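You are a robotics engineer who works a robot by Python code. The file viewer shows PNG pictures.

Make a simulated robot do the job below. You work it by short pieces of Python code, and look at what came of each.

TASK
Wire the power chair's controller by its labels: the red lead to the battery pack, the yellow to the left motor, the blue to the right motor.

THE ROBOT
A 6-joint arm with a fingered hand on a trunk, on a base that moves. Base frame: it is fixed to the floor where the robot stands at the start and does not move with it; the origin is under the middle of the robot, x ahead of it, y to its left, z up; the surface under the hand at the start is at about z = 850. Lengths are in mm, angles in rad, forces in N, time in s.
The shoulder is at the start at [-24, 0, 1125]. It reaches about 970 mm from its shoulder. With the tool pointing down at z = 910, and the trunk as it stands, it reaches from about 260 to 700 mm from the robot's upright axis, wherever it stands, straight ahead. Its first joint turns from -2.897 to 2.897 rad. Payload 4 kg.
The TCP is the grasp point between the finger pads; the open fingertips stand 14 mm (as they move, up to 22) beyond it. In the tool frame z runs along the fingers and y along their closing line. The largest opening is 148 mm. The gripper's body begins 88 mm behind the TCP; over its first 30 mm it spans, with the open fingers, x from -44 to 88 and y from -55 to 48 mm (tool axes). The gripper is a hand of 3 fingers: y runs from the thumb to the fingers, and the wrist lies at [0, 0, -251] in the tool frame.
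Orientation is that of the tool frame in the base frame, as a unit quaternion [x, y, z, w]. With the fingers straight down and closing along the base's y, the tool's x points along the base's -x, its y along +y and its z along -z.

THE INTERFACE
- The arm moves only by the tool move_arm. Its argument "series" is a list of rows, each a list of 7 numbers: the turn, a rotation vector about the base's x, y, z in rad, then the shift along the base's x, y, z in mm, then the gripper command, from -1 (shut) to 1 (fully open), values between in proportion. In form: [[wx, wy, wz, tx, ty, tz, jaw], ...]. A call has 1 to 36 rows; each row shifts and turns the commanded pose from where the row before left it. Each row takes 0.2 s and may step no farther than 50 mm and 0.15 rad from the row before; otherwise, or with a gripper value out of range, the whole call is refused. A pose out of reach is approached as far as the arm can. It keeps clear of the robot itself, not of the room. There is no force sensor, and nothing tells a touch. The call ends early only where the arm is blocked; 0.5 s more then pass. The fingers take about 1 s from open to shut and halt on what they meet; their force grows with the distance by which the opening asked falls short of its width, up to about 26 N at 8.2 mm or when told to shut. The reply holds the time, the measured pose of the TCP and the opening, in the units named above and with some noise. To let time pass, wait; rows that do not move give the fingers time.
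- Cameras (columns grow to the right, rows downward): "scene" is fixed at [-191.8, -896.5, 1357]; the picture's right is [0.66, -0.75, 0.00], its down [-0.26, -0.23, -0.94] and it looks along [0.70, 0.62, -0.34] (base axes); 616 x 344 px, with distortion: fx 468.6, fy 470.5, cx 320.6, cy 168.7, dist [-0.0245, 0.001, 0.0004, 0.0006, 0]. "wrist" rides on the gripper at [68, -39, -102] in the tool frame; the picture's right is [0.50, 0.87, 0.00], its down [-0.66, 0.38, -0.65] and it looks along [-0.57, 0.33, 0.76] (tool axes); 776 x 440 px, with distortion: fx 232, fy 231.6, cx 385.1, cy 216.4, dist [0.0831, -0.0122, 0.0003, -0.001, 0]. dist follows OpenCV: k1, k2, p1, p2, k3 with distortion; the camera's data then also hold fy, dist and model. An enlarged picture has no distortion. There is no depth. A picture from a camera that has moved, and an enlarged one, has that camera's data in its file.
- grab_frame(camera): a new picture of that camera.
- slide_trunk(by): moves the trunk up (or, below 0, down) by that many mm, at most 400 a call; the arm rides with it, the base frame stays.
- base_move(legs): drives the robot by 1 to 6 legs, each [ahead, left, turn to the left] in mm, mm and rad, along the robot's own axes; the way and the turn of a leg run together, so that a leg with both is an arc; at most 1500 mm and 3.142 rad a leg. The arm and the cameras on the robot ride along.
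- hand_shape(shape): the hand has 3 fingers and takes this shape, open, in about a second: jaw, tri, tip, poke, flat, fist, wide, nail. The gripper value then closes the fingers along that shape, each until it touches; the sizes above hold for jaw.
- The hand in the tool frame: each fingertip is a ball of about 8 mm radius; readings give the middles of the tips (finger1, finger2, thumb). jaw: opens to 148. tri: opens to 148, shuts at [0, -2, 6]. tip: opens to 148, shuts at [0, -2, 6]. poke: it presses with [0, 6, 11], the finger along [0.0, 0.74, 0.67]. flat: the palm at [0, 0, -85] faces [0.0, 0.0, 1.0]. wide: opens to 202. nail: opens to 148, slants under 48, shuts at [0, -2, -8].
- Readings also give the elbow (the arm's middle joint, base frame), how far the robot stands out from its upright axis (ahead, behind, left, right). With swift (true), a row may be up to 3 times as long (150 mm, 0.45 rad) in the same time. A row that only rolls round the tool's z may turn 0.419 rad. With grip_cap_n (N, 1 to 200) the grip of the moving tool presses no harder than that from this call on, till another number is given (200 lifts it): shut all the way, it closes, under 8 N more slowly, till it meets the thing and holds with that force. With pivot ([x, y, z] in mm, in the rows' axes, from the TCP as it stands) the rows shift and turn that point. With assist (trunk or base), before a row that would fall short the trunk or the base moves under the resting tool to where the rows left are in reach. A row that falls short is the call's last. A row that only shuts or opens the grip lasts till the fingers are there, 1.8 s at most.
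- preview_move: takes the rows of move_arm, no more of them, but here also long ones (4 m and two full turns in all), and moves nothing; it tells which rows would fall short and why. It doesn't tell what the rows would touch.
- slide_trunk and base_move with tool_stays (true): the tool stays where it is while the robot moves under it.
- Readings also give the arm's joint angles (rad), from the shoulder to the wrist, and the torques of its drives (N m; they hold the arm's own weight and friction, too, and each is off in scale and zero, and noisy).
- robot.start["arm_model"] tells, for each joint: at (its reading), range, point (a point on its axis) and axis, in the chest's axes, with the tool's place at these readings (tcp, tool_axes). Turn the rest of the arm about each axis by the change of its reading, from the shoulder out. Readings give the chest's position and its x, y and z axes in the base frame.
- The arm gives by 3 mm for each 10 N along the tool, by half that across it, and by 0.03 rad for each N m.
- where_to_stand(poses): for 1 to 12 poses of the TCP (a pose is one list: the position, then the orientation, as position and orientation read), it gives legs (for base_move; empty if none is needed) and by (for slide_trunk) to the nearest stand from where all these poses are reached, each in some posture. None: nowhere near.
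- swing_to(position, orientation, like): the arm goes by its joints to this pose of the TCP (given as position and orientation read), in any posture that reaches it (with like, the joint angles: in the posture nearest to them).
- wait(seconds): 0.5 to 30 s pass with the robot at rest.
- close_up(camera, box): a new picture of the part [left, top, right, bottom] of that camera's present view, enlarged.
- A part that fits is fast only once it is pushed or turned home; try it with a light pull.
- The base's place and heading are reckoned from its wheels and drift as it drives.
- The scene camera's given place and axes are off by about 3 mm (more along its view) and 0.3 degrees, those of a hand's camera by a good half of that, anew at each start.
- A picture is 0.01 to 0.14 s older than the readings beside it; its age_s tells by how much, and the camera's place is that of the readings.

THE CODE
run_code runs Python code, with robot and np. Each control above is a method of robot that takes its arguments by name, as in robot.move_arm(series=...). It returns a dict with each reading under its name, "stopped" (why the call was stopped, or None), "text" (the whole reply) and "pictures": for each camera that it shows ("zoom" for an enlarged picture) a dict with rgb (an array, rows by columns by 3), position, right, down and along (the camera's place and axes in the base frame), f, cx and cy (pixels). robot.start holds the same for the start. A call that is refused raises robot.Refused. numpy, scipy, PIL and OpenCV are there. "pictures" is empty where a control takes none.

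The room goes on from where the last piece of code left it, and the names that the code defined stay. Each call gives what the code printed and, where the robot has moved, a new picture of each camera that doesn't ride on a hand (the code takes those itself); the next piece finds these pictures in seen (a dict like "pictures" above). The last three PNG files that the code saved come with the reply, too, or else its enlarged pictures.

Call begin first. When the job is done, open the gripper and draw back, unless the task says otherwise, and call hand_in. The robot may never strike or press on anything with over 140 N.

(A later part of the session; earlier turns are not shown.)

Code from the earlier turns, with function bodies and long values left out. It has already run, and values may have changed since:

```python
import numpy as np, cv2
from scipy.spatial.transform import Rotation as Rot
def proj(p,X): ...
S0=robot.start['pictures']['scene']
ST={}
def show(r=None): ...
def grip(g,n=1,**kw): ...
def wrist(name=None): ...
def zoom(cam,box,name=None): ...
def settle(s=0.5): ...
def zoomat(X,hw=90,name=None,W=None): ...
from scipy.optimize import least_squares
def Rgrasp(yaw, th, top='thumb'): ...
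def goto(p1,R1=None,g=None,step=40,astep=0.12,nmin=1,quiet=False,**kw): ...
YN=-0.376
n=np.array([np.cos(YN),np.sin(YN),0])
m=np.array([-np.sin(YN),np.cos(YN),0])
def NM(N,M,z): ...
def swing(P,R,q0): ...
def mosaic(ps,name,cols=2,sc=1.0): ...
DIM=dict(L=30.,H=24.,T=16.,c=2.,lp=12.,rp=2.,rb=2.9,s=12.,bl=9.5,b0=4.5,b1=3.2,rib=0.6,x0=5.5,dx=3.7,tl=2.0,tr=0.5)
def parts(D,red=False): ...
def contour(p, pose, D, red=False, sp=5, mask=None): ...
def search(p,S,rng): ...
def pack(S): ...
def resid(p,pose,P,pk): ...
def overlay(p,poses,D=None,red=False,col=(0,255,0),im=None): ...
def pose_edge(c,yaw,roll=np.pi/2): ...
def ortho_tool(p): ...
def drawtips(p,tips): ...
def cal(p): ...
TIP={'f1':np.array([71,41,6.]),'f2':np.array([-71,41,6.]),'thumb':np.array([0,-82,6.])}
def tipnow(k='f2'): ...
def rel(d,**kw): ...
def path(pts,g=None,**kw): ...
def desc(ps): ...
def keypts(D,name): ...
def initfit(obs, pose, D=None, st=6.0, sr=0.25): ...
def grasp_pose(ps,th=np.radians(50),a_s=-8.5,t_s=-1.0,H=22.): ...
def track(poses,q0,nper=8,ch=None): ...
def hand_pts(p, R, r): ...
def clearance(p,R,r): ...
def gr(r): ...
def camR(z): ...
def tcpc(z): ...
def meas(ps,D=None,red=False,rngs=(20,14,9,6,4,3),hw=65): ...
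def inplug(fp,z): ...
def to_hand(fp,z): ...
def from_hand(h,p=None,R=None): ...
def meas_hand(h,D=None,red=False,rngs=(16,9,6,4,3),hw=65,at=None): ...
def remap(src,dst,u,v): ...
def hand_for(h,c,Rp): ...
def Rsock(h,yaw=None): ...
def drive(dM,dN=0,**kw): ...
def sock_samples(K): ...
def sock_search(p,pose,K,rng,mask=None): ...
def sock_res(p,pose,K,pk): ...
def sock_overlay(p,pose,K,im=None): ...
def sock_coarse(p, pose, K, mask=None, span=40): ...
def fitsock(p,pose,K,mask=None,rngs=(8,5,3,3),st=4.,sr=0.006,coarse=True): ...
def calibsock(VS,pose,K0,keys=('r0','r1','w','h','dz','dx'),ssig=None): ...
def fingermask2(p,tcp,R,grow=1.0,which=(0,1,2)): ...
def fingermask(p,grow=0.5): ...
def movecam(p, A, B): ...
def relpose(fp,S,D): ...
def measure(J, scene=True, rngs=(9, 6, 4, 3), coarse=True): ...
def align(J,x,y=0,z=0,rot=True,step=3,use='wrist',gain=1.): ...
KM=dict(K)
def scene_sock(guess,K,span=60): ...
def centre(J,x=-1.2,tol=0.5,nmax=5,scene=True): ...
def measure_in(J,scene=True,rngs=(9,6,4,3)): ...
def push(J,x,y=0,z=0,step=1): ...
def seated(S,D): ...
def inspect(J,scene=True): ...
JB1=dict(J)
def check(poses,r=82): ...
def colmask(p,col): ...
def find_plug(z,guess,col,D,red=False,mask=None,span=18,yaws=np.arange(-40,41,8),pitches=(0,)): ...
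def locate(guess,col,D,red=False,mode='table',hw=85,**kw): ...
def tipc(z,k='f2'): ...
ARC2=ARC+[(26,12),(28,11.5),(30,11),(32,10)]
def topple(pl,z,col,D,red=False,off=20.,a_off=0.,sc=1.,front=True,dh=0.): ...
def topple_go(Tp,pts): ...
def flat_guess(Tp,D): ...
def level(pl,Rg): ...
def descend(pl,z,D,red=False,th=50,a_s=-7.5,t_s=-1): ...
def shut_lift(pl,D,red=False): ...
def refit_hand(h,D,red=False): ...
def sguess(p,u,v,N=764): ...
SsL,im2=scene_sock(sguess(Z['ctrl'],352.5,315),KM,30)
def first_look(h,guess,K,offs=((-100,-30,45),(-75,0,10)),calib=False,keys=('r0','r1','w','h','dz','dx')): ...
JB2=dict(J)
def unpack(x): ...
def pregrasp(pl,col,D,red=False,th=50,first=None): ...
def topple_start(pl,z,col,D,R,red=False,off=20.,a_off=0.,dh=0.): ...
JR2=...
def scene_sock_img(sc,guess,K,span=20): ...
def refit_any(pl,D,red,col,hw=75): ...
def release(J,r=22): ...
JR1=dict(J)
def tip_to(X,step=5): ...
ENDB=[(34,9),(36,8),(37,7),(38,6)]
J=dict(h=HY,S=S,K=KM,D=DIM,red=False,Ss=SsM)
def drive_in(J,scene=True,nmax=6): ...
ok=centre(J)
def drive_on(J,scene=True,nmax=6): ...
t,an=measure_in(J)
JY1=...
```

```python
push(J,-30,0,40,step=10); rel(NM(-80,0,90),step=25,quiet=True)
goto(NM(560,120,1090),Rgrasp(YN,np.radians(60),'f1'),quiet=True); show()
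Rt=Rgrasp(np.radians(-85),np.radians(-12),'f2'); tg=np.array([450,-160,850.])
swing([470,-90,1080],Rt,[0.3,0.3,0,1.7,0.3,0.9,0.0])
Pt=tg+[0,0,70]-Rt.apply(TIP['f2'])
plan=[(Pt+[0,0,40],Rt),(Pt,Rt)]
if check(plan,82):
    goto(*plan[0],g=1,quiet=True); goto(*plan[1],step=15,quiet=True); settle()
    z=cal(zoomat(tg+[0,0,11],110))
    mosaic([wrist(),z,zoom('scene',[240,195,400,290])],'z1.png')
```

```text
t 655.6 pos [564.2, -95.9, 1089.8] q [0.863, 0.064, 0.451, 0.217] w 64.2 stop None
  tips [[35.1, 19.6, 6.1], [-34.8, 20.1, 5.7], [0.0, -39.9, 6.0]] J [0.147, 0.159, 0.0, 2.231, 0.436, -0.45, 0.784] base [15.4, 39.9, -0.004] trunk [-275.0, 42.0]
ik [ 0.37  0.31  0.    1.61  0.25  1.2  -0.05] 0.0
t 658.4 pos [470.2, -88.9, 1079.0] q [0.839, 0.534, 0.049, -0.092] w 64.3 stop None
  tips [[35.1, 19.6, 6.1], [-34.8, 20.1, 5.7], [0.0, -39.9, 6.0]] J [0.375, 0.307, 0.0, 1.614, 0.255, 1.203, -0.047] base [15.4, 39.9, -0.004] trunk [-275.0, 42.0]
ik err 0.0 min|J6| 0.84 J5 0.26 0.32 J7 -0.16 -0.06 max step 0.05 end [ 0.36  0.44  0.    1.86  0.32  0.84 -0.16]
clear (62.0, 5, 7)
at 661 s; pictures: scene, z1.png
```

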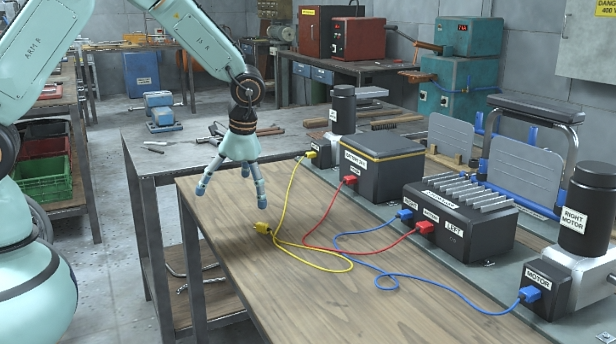

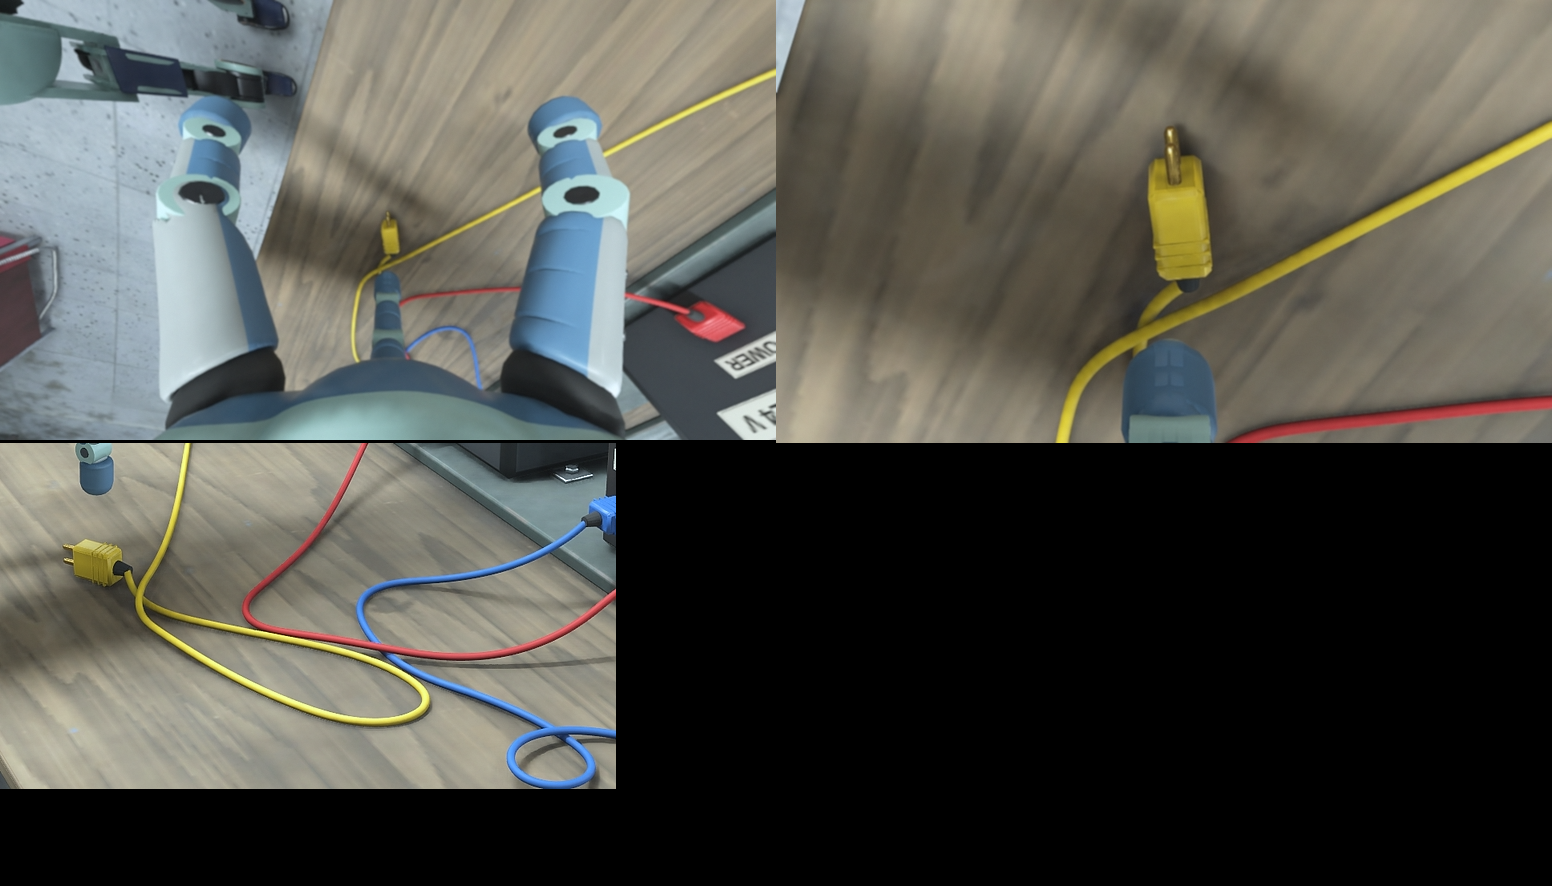

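```python
Y2,z=locate(pose_edge([450,-160,861],np.radians(95)),'y',DIM,span=20,yaws=np.arange(-24,25,8))
yaw2=np.arctan2(*Y2[1].apply([1,0,0])[[1,0]]); Rt=Rgrasp(yaw2-np.pi,np.radians(-12),'f2')
Tp=topple_start(Y2,z,'y',DIM,Rt,off=21,a_off=0)
ims=[topple_go(Tp,ARC2[:12]),topple_go(Tp,ARC2[12:]),topple_go(Tp,ENDB)]
rel([0,0,4],step=1,quiet=True); rel([0,0,20],step=4,quiet=True); settle(1)
g=flat_guess(Tp,DIM); g=(g[0]+3*Tp['l'],g[1])
Y2f,z=locate(g,'y',DIM,mode='free',pitches=(0,12),yaws=np.arange(-24,17,8),span=12)
mosaic(ims+[z['ov']],'z1.png')
```

```text
plug c=[ 452.5 -155.   861.8] NM=[477.8  22.  861.8] yaw=101.6 pitchup=-0.0 h_z=90.0 (112, 0.2, 1.0)
  plug c=[ 454.2 -155.9  860.8] NM=[479.7  21.8 860.8] yaw=101.7 pitchup=-0.0 h_z=90.0 (132, 0.35, 0.95)
  tip err [ -0.1  -0.6 -16.8]
  plug c=[ 453.6 -155.3  861.2] NM=[479.   22.1 861.2] yaw=101.7 pitchup=-0.0 h_z=90.0 (137, 0.32, 0.95)
  tip err [ 0.5  0.2 -2. ]
  tip 4.0 29.9
  tip 12.1 27.2
  tip 18.3 24.1
  plug c=[ 430.4 -156.3  859.1] NM=[457.7  12.7 859.1] yaw=98.7 pitchup=-9.6 h_z=-0.1 (181, 0.2, 1.0)
at 677 s; pictures: scene, z1.png
```

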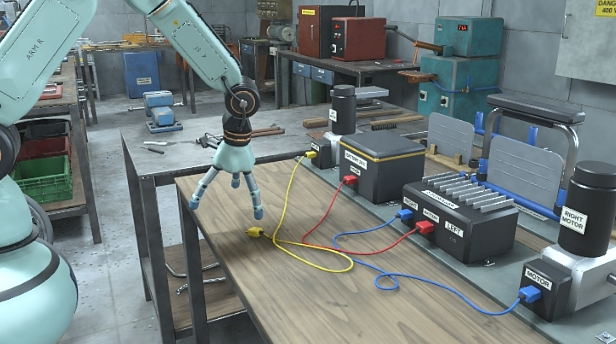

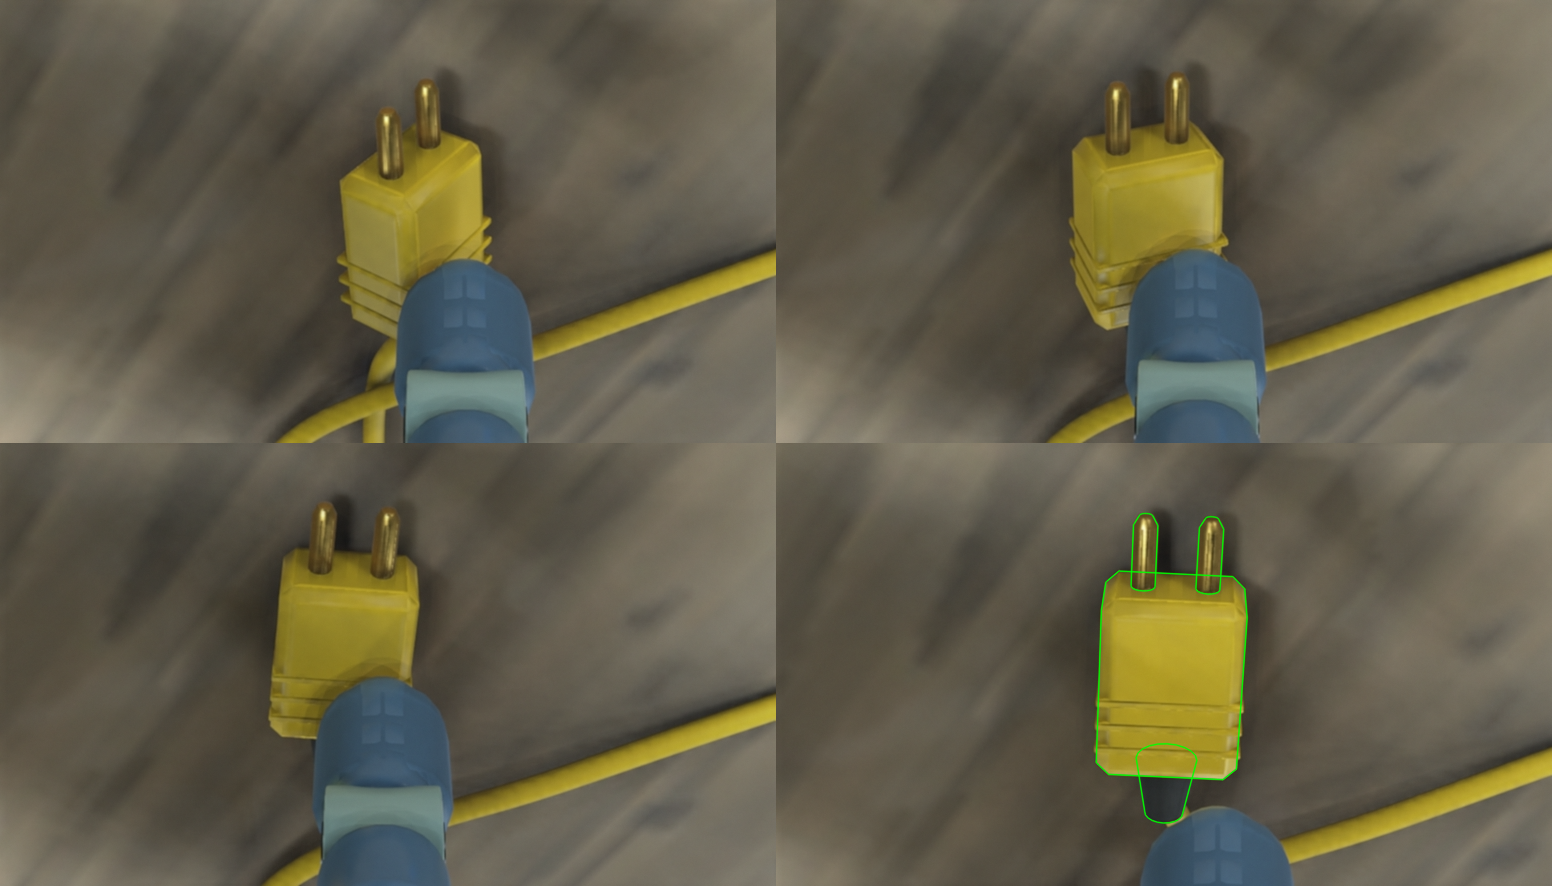

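```python
Y2f,z2=pregrasp(Y2f,'y',DIM,th=56)
Y2f,z=descend(Y2f,z2,DIM,th=56,a_s=-7.0,t_s=0.0)
rel([0,0,-1.2],nmin=1,quiet=True)
for r_ in (25,20,17,13):
    grip(gr(r_),2); print(r_,ST['r']['width'],ST['r']['fingertips'])
HY,fp,z0=refit_any(Y2f,DIM,False,'y')
rel([0,0,9],step=3,quiet=True); print(ST['r']['width'],ST['r']['fingertips'])
HY,fp,z1=refit_any(from_hand(HY),DIM,False,'y')
mosaic([z['ov'],z0['ov'],z1['ov'],zoom('scene',[220,180,380,290])],'z1.png')
```

```text
ik err 0.0 min|J6| 0.81 J5 0.28 0.58 J7 -1.65 -0.25 max step 0.31 end [ 0.67  0.89  0.    1.38  0.58  1.47 -1.65]
clear (24.8, 10, 7)
  plug c=[ 429.1 -156.7  860.7] NM=[456.7  11.8 860.7] yaw=99.0 pitchup=-9.8 h_z=0.2 (172, 0.22, 0.95)
  plug c=[ 430.3 -156.7  860.1] NM=[457.8  12.3 860.1] yaw=99.0 pitchup=-9.6 h_z=0.1 (207, 0.25, 1.0)
  err [  0.1   0.7 -11.9]
  plug c=[ 430.4 -156.8  860.6] NM=[457.9  12.2 860.6] yaw=99.0 pitchup=-9.8 h_z=0.3 (209, 0.24, 1.0)
  err [ 0.2 -1.  -2.7]
  plug c=[ 430.8 -155.8  860. ] NM=[458.   13.3 860. ] yaw=98.9 pitchup=-9.8 h_z=0.4 (212, 0.26, 1.0)
  tips in plug frame: top [16.  -0.1 33.9] right [ -9.1 -25.4  -1.8] left [-9.2 23.2 -1. ] theta 56.0
  err [-0.5 -0.1 -1. ]
25 30.7 [[16.1, 8.9, 3.9], [-17.4, 10.7, 4.6], [-0.6, -22.2, 5.3]]
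20 25.7 [[8.1, 5.1, 1.0], [-14.0, 10.5, 3.5], [-0.2, -20.1, 4.9]]
17 24.6 [[5.4, 3.7, -1.6], [-14.1, 10.4, 5.0], [0.2, -19.0, 5.6]]
13 23.9 [[5.4, 3.7, -1.6], [-14.6, 10.4, 5.2], [0.0, -18.7, 5.0]]
[134, 84, 64, 52, 50, 47, 46, 38]
  plug c=[ 429.2 -154.9  859.9] NM=[456.1  13.6 859.9] yaw=101.8 pitchup=-14.7 h_z=-0.0 (135, 0.22, 0.99)
  tips in plug frame: top [-6.4 -0.7 15.9] right [ -8.1 -16.2   0.2] left [-7.5 16.3 -0.9] theta 60.9
23.8 [[4.4, 3.8, -1.2], [-14.6, 10.4, 5.2], [0.4, -18.7, 4.9]]
[126, 125, 125, 125, 125, 125, 75, 56]
  plug c=[ 430.6 -154.2  869.1] NM=[457.2  14.7 869.1] yaw=101.5 pitchup=-16.7 h_z=0.5 (127, 0.16, 0.99)
  tips in plug frame: top [-7.1 -1.2 15.4] right [ -8.  -16.3   0.7] left [-7.3 15.6 -0.9] theta 63.0
at 694 s; pictures: scene, z1.png
```

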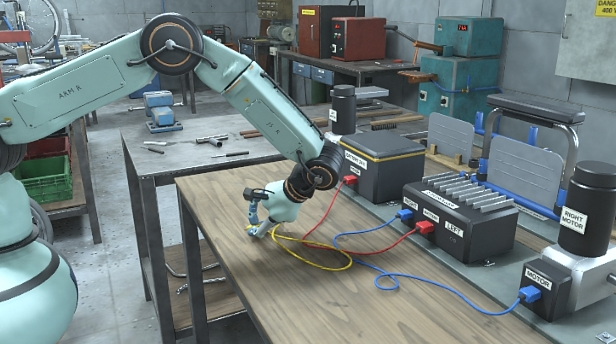

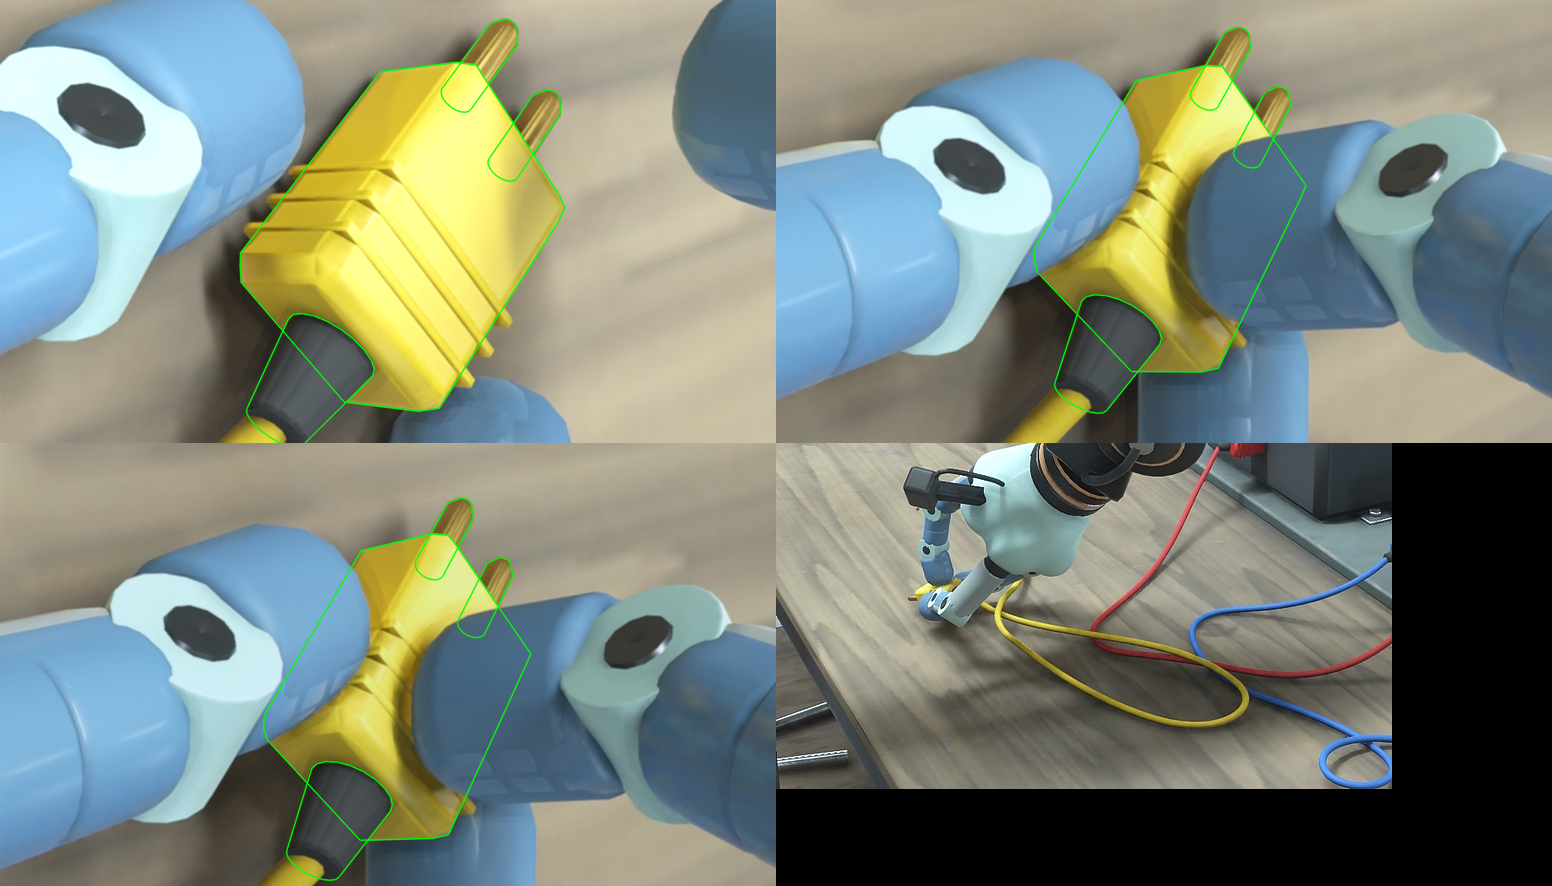

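```python
P0,R0=hand_for(HY,NM(455,15,950),from_hand(HY)[1])
P1,R1=hand_for(HY,NM(490,-110,985),Rot.from_euler('z',0.85)*Rot.from_euler('y',0.25))
P2,R2=hand_for(HY,NM(590,-260,975),Rot.from_euler('z',0.0)*Rot.from_euler('y',0.1))
ims=[]
if check([(P0,R0),(P1,R1),(P2,R2)],22):
    goto(P0,R0,step=10,quiet=True); settle(); ims.append(zoom('scene',[220,150,500,320]))
    goto(P1,R1,step=12,astep=0.05,quiet=True); settle(); ims.append(zoom('scene',[220,150,500,320]))
    goto(P2,R2,step=12,astep=0.05,quiet=True)
    HY,fp,z=meas_hand(HY,DIM,False,hw=75,rngs=(9,6,4,3)); ims+=[zoom('scene',[220,150,500,320]),z['ov']]
    mosaic(ims,'z1.png')
```

```text
ik err 0.0 min|J6| 0.92 J5 0.57 1.6 J7 -1.65 -1.22 max step 0.12 end [ 1.1   0.74  0.    1.65  1.6   0.92 -1.22]
clear (10.3, 5, 7)
  plug c=[ 451.3 -459.   975.3] NM=[ 588.3 -261.2  975.3] yaw=-0.5 pitchup=-5.6 h_z=0.1 (126, 0.38, 0.99) | change in hand [0.2 0.5 0.2] [-0.4 -0.1  0.3]
at 706 s; pictures: scene, z1.png
```

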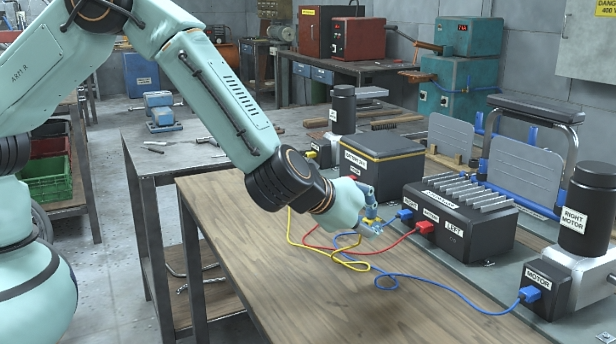

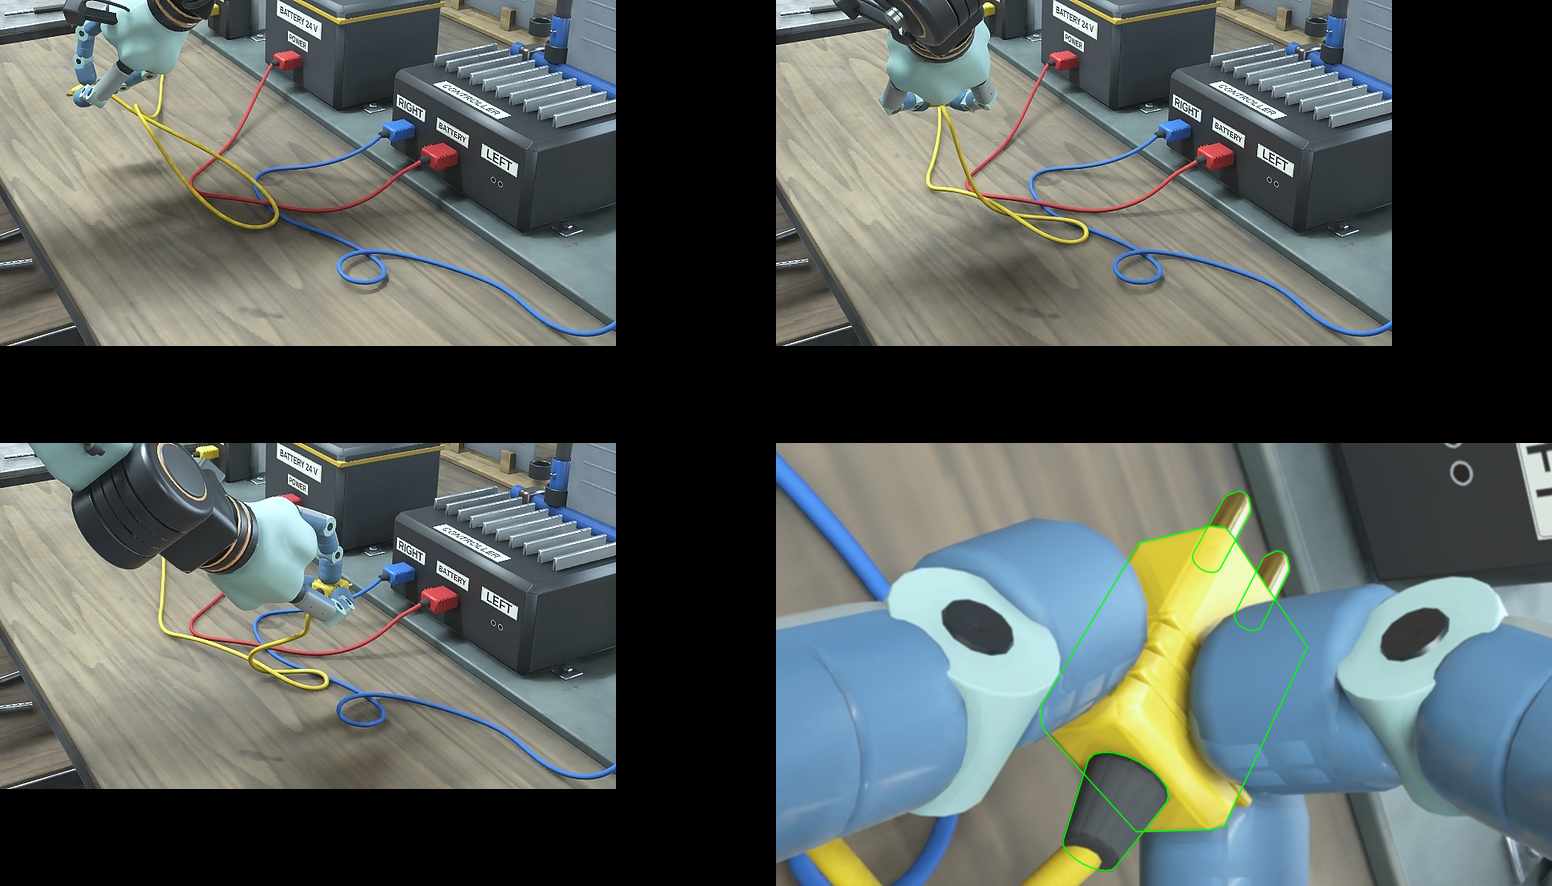

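```python
SL=(JR2['S'][0]-70*m,Rot.from_euler('z',YN))
S,VS=first_look(HY,SL,KM,offs=((-100,-10,45),(-75,0,12)))
J=dict(h=HY,S=S,K=KM,D=DIM,red=False,Ss=SsL)
measure(J,scene=False)
align(J,-12,step=5); measure(J)
align(J,-3.5,use='both',step=2); measure(J)
```

```text
ik err 0.0 min|J6| 0.68 J5 1.68 2.16 J7 -1.4 -1.24 max step 0.11 end [ 0.97  0.84  0.    1.57  2.16  0.68 -1.4 ]
clear (84.0, 0, 1)
  socket c=[ 611.4 -547.5  905.4] NM=[ 769.8 -284.8  905.4] yaw=-21.7 pitchup=0.2 h_z=0.1 (56, 60, 0.11)
ik err 0.0 min|J6| 0.66 J5 2.17 2.22 J7 -1.43 -1.41 max step 0.01 end [ 0.93  0.93  0.    1.49  2.22  0.66 -1.43]
clear (55.7, 6, 7)
  socket c=[ 611.8 -547.8  905.5] NM=[ 770.2 -284.9  905.5] yaw=-21.8 pitchup=0.2 h_z=0.0 (56, 60, 0.07)
wrist: tip [-49.86   0.44  10.64] ang [0.2 1.5 0.2] (56, 60, 0.07) (123, 0.4, 1.0) slip [-0.4 -0.  -0.1] [ 0.8 -1.2  0.2]
   move [ 37.6   -0.27 -11.57] turn 1.5
wrist: tip [-11.41  -0.21   0.78] ang [-0.4  0.2  0.1] (56, 57, 0.11) (119, 0.19, 0.97) slip [ 0.1 -0.1 -0.3] [-0.2 -0.3 -0.2]
both : tip [-11.25  -0.31   0.66] ang [-0.4  0.1  0.2] (140, 0.28, 0.96)
   move [ 7.74  0.37 -0.71] turn 0.4
wrist: tip [-4.26 -0.3   0.32] ang [0.2 0.  0.1] (56, 46, 0.12) (113, 0.36, 0.95) slip [ 0.4 -0.4  0.4] [0.4 0.4 0.1]
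both : tip [-4.12 -0.36  0.23] ang [ 0.3 -0.2  0.2] (128, 0.4, 0.95)
at 715 s; pictures: scene, z1.png
```

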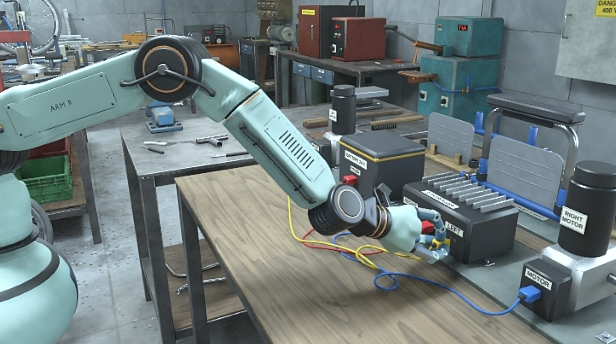

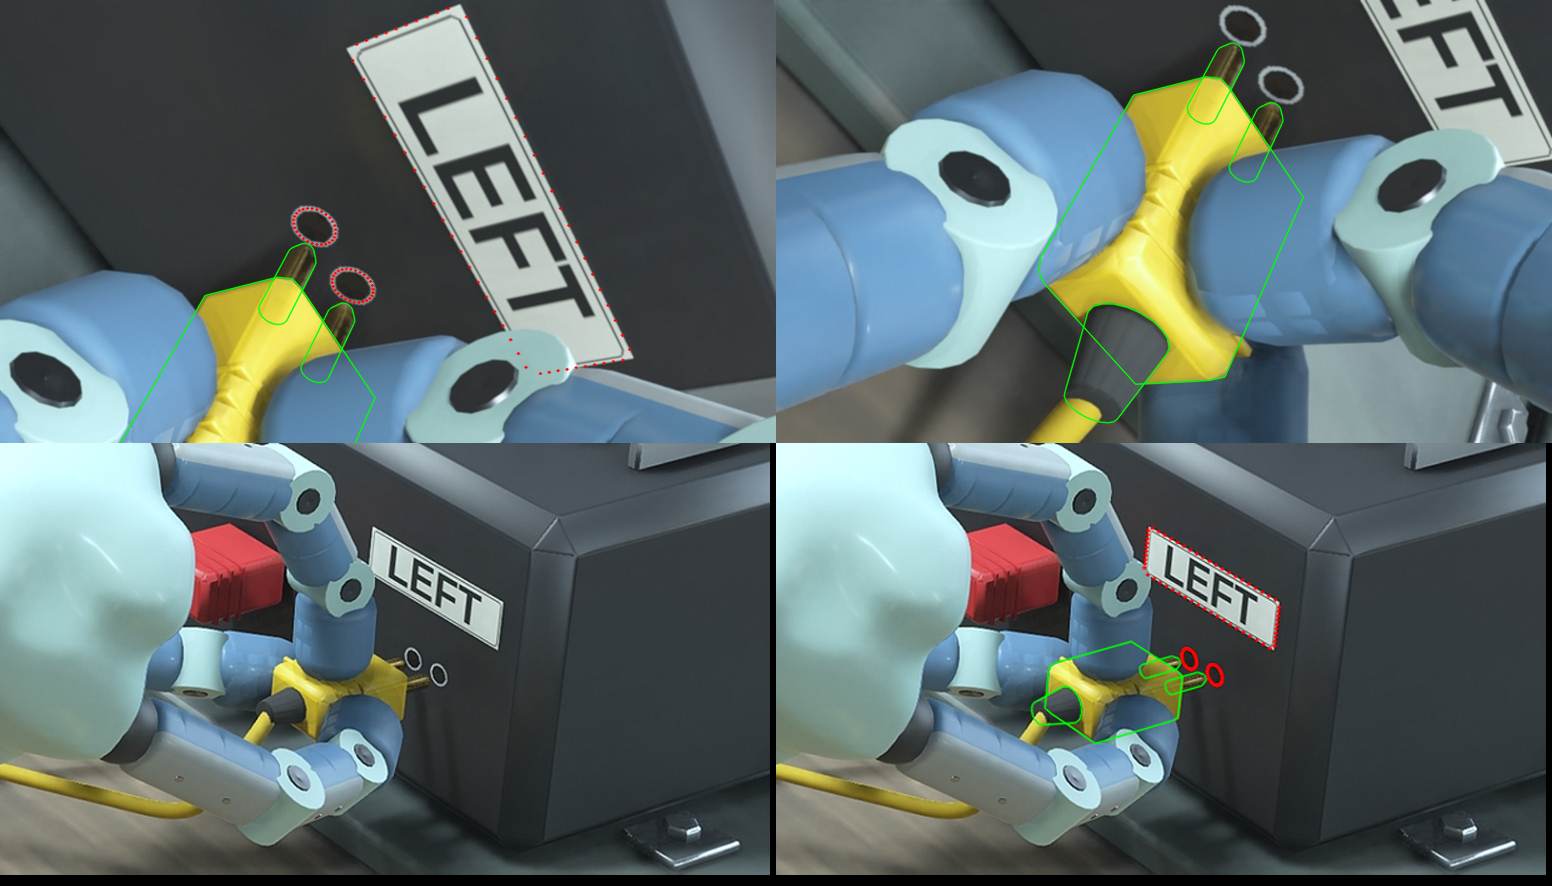

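```python
ok=centre(J); print(ok)
if ok:
    push(J,4.2); t,an=measure_in(J)
    if t[0]>1:
        push(J,3); t,an=measure_in(J)
        if t[0]>2.5: print(drive_on(J,nmax=5))
```

```text
move [ 2.92  0.29 -0.19] turn 0.0
wrist: tip [-0.9   0.82  0.42] ang [0.1 0.  0.1] (36, 41, 0.11) (115, 0.3, 0.97) slip [-0.  -0.2 -0. ] [ 0.1 -0.  -0. ]
both : tip [-0.72  0.7   0.27] ang [ 0.2 -0.1  0.2] (130, 0.41, 0.95)
   move [-0.48 -0.56 -0.22] turn 0.0
wrist: tip [-0.85  0.76 -0.64] ang [-0. -0.  0.] (34, 43, 0.11) (115, 0.24, 0.97) slip [-0.1  0.3 -0.2] [-0.2 -0.1 -0.1]
both : tip [-0.67  0.66 -0.77] ang [ 0.1 -0.2  0.2] (131, 0.33, 0.94)
   move [-0.53 -0.53  0.62] turn 0.0
wrist: tip [-1.47  0.    0.39] ang [ 0.  -0.   0.1] (39, 44, 0.1) (114, 0.31, 0.98) slip [0.  0.1 0. ] [-0.  0.  0.]
both : tip [-1.23 -0.13  0.22] ang [ 0.1 -0.3  0.3] (132, 0.48, 0.98)
True
tip [ 1.12 -0.42  0.64] ang [-0.2 -0.7  0.2] (40, 42, 0.13) (83, 0.26, 0.95) slip [-0.1  0.   0.2] [-0.3  0.6 -0.3] tcp [-34.6  -0.5   9.7] tq [1.5, -19.35, -1.84, -8.37, 0.71, 1.23, 0.41]
tip [2.82 0.14 0.68] ang [-0.2 -1.2  0.5] (33, 39, 0.11) (80, 0.29, 0.95) slip [-0.4 -0.5 -0.3] [-0.   0.5 -0.1] tcp [-32.4  -0.3   9.9] tq [1.86, -19.73, -2.36, -9.24, 0.98, 1.09, 0.43]
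tip [4.89 0.19 0.69] ang [-0.1 -1.6  0.4] (24, 38, 0.13) (82, 0.27, 0.98) slip [-0.1  0.3 -0.4] [-0.2  0.   0. ] tcp [-30.    0.1   9.5] tq [1.43, -18.99, -1.95, -9.41, 0.89, 1.04, 0.41]
tip [6.27 0.06 0.67] ang [-0.1 -1.6 -0.1] (16, 38, 0.12) (79, 0.29, 0.96) slip [-0.2 -0.   0. ] [-0.4  0.   0.3] tcp [-28.6   0.3   9.7] tq [0.29, -20.37, -1.63, -10.31, 1.01, 1.65, 0.45]
tip [7.12 0.26 0.96] ang [-0.1 -1.1  0.6] (6, 36, 0.04) (79, 0.35, 0.96) slip [-0.1 -0.7 -0.1] [ 0.6  0.  -0.2] tcp [-27.4  -0.4  10.5] tq [0.31, -21.12, -1.75, -13.48, 1.61, 1.82, 0.42]
tip [9.84 0.35 1.16] ang [-0.1 -1.9  0.4] (0, 33, 0.07) (81, 0.24, 0.96) slip [ 0.   0.6 -0.1] [-0.6  0.4 -0.1] tcp [-24.7   0.2  10. ] tq [0.11, -20.54, -1.96, -11.94, 1.27, 1.49, 0.51]
tip [10.4   0.98 -1.65] ang [-0.5 -2.   1. ] (0, 13, 0.07) (85, 0.35, 0.93) slip [-0.7 -0.1 -0.2] [ 0.3  0.5 -0.5] tcp [-23.6   0.8   7.7] tq [-0.23, -21.54, -1.83, -14.1, 1.68, 2.06, 0.46]
15
at 732 s; pictures: scene, z1.png
```

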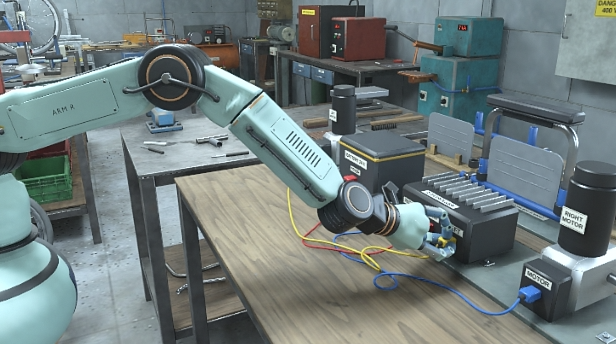

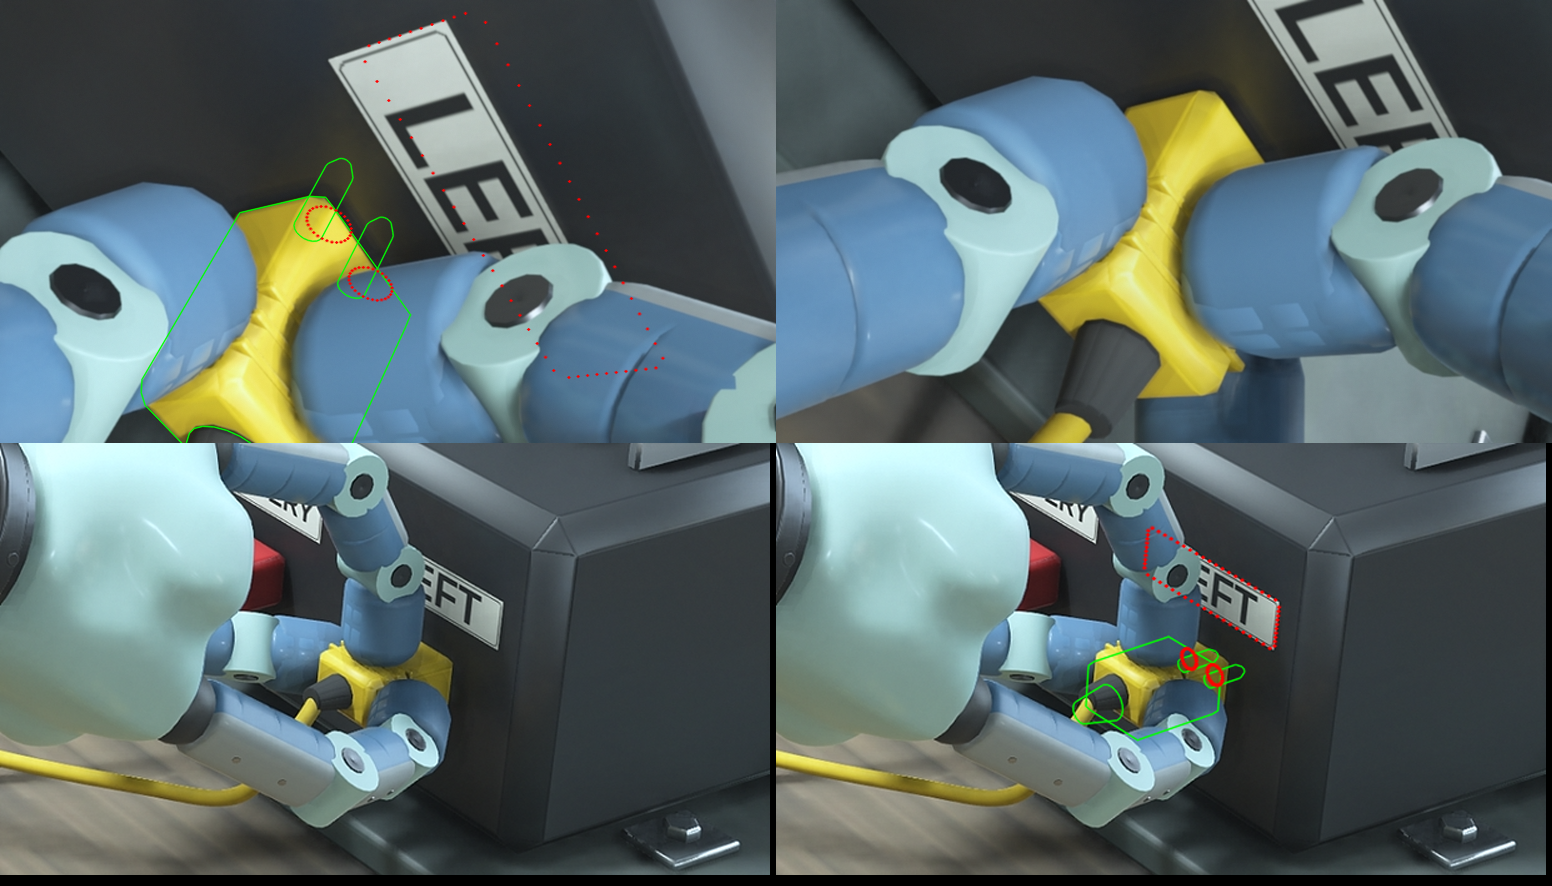

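```python
J['S']=(J['S'][0]-[0,0,2.8],S[1]); measure_in(J); measure_in(J)
```

```text
tip [11.69  0.12  0.68] ang [-0.  -0.8  0.4] (0, 33, 0.07) (82, 0.28, 0.96) slip [ 0.2 -0.2 -0.3] [ 0.2 -1.   0.6] tcp [-22.1   0.   10.4] tq [-0.47, -21.77, -1.98, -13.83, 1.7, 2.11, 0.49]
tip [11.77  0.06  0.56] ang [-0.1 -0.6  0.3] (0, 33, 0.04) (80, 0.3, 0.96) slip [ 0.2 -0.1  0.1] [-0.  -0.1  0. ] tcp [-22.1  -0.2  10.3] tq [-0.11, -21.28, -2.4, -14.04, 1.8, 2.05, 0.4]
at 733 s; pictures: scene, z1.png
```

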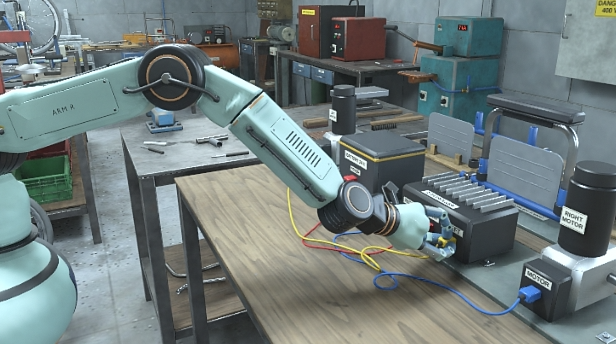

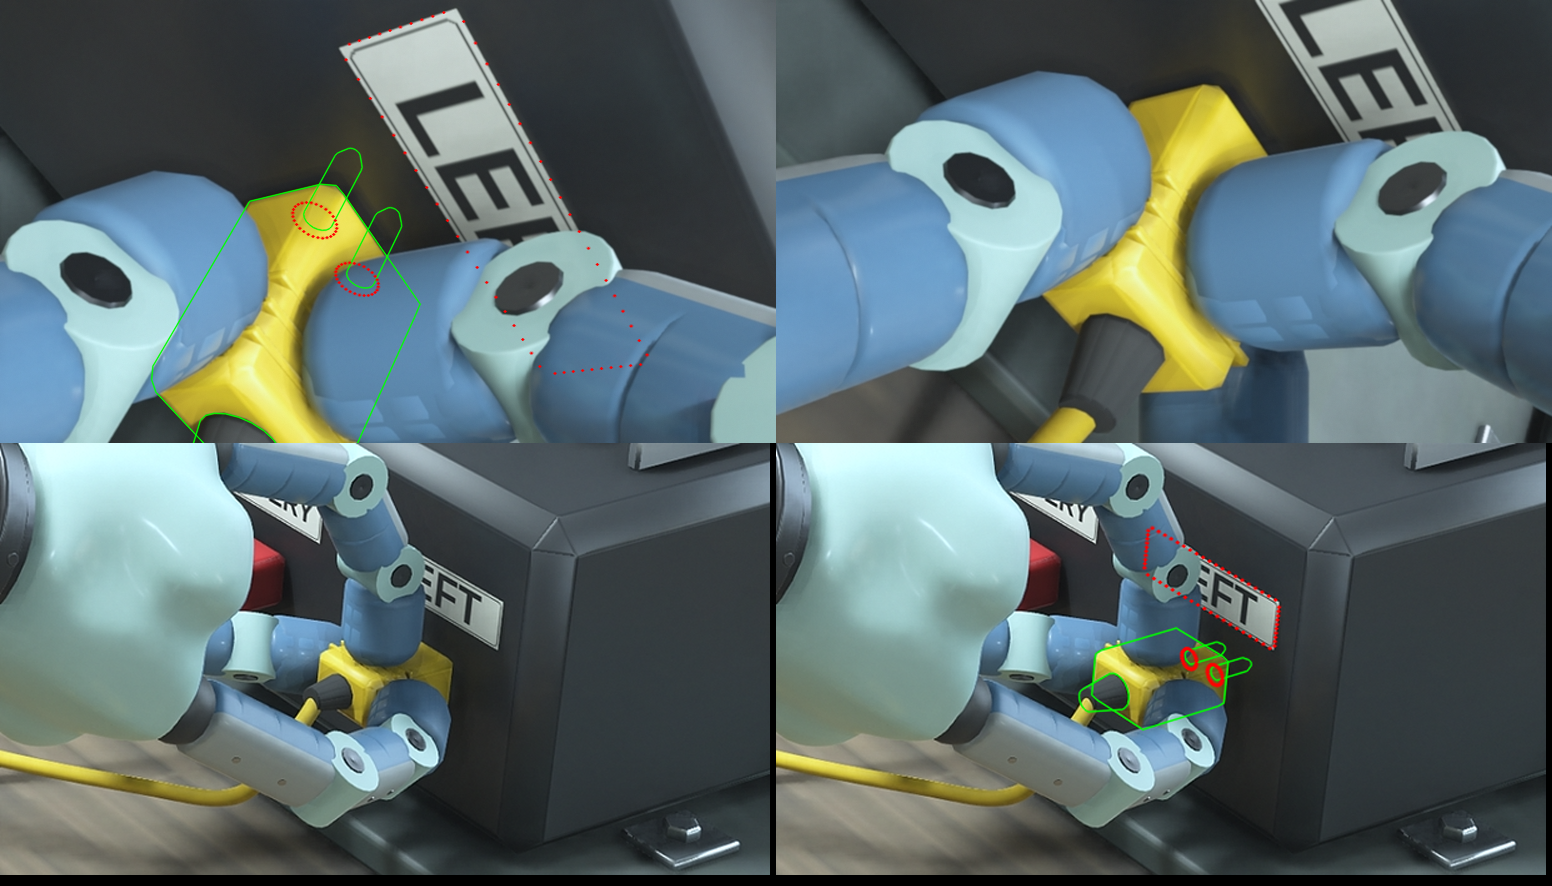

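```python
push(J,-10.5,0,1.0,step=2); t,an=measure_in(J)
if t[0]>10.9:
    push(J,1.5); release(J,22); JY2=dict(J)
```

```text
tip [11.54  0.15  0.66] ang [-0.3 -0.5 -0.1] (0, 32, 0.06) (80, 0.31, 0.96) slip [0.6 0.6 1.3] [-0.1 -0.7  0.1] tcp [-23.9   0.4  10.2] tq [2.62, -18.35, -1.49, -5.68, 0.12, 0.79, 0.5]
[[22.7, 12.5, 5.6], [-23.0, 13.6, 5.9], [-0.6, -27.0, 5.5]] [2.27, -18.71, -1.91, -8.35, 0.62, 1.08, 0.5]
front face rel socket [0.16 0.   0.26] ang [-0.  -0.5 -0.2] (0, 52, 0.07) (109, 0.09, 1.0)
at 740 s; pictures: scene, z1.png
```

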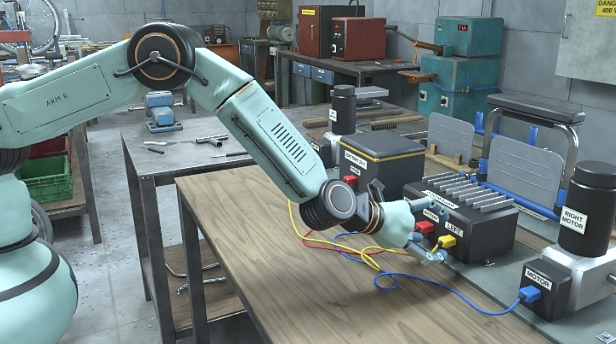

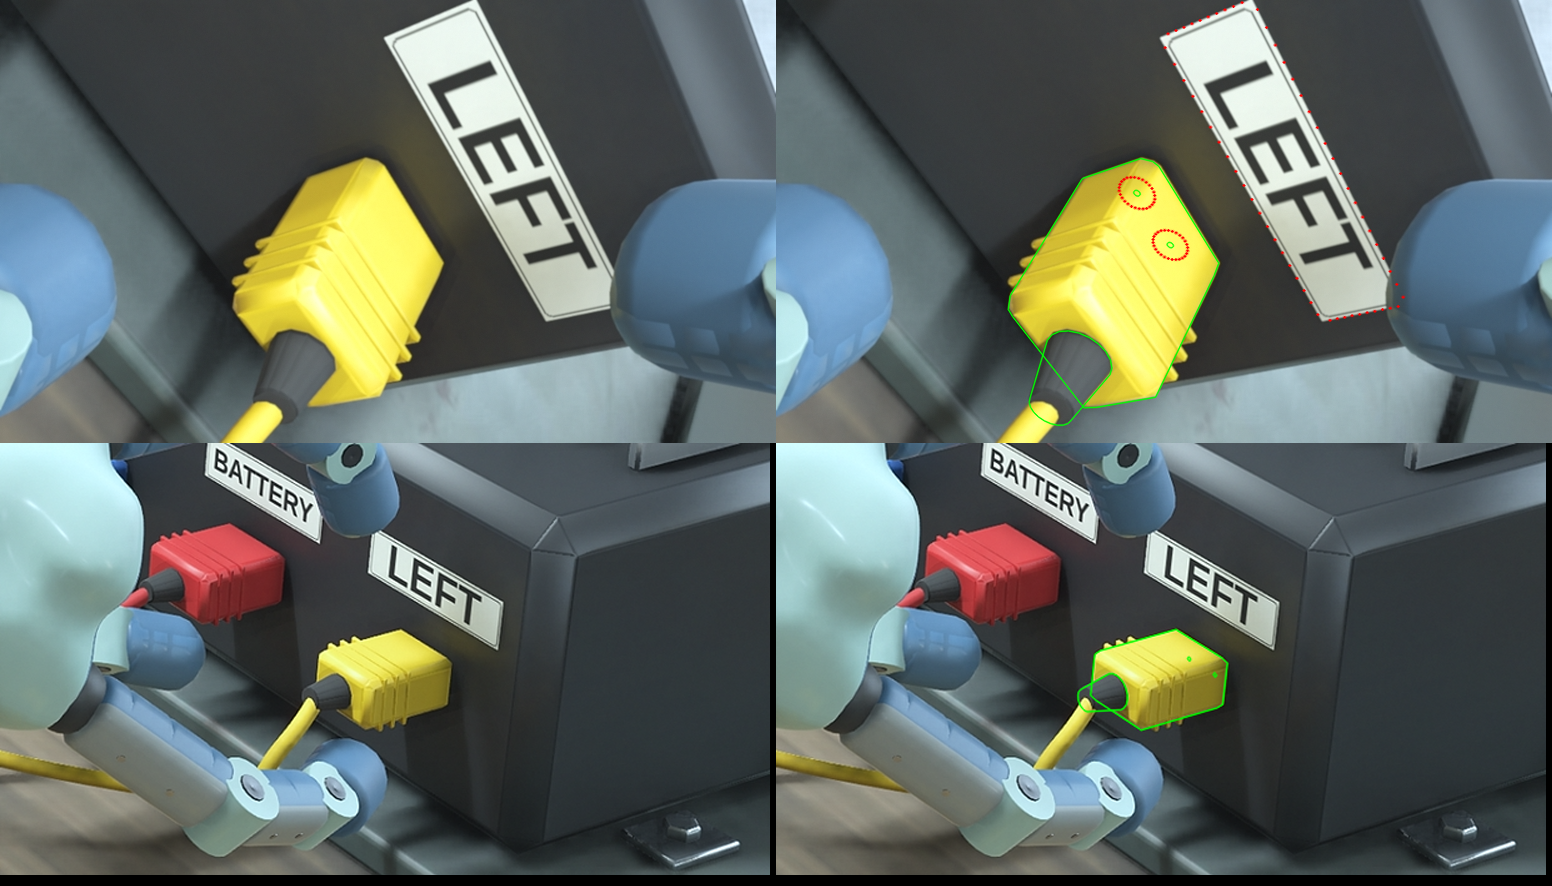

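```python
push(J,-30,0,40,step=10); rel(NM(-70,0,100),step=25,quiet=True)
plan=[(np.array([330,-330,1170.]),Rgrasp(0.2,np.radians(15),'f1'))]
if check(plan,82): goto(*plan[0],g=1,quiet=True)
settle(8); show()
ims=[]
for nm,Jx in [('blue/right motor',JB1),('blue/ctrl RIGHT',JB2),('red/ctrl BATTERY',JR2),('red/battery',JR1),('yellow/left motor',JY1),('yellow/ctrl LEFT',JY2)]:
    c=proj(S0,Jx['Ss'][0]-15*n+[0,0,6])[0]; c=[np.clip(c[0],52,616-52),np.clip(c[1],29,344-29)]
    sc=zoom('scene',[c[0]-51.5,c[1]-29,c[0]+51.5,c[1]+29])
    D=dict(Jx['D']); D['lp']=0.01; D['tl']=0.001; D['rp']=D['rb']=0.5
    ps=seated(Jx['Ss'],D); P=parts(D); pk=pack(search(sc,contour(sc,ps,D),5))
    f=lambda x:resid(sc,(ps[0]+ps[1].apply([x[0],0,x[1]]),ps[1]),P,pk)
    s=least_squares(f,[0,0],loss='cauchy'); print(nm,'gap mm',round(-s.x[0],2),'dz',round(s.x[1],2))
    ims.append(overlay(sc,[ps],D)[40:306,140:476])
mosaic([cv2.resize(i,None,fx=1.5,fy=1.5,interpolation=cv2.INTER_CUBIC) for i in ims],'z1.png',3)
zoom('scene',[250,110,616,330],'z2.png');
```

```text
ik err 0.0 min|J6| 0.66 J5 0.38 1.68 J7 -1.04 -0.29 max step 0.38 end [ 1.01  0.17  0.    1.63  0.38  1.2  -0.29]
clear (166.4, 10, 1)
t 753.7 pos [330.5, -330.9, 1171.4] q [0.928, 0.349, 0.13, 0.021] w 147.0 stop None
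  tips [[70.7, 41.1, 6.0], [-71.0, 40.9, 5.6], [-0.1, -82.0, 5.9]] J [1.014, 0.175, 0.0, 1.621, 0.386, 1.203, -0.284] base [15.4, 39.9, -0.004] trunk [-275.0, 42.0]
blue/right motor gap mm -0.82 dz -0.14
blue/ctrl RIGHT gap mm -0.56 dz -0.18
red/ctrl BATTERY gap mm -0.52 dz -0.01
red/battery gap mm -0.49 dz -0.29
yellow/left motor gap mm -0.26 dz 0.02
yellow/ctrl LEFT gap mm -0.13 dz 0.11
at 754 s; pictures: scene, z1.png, z2.png
```

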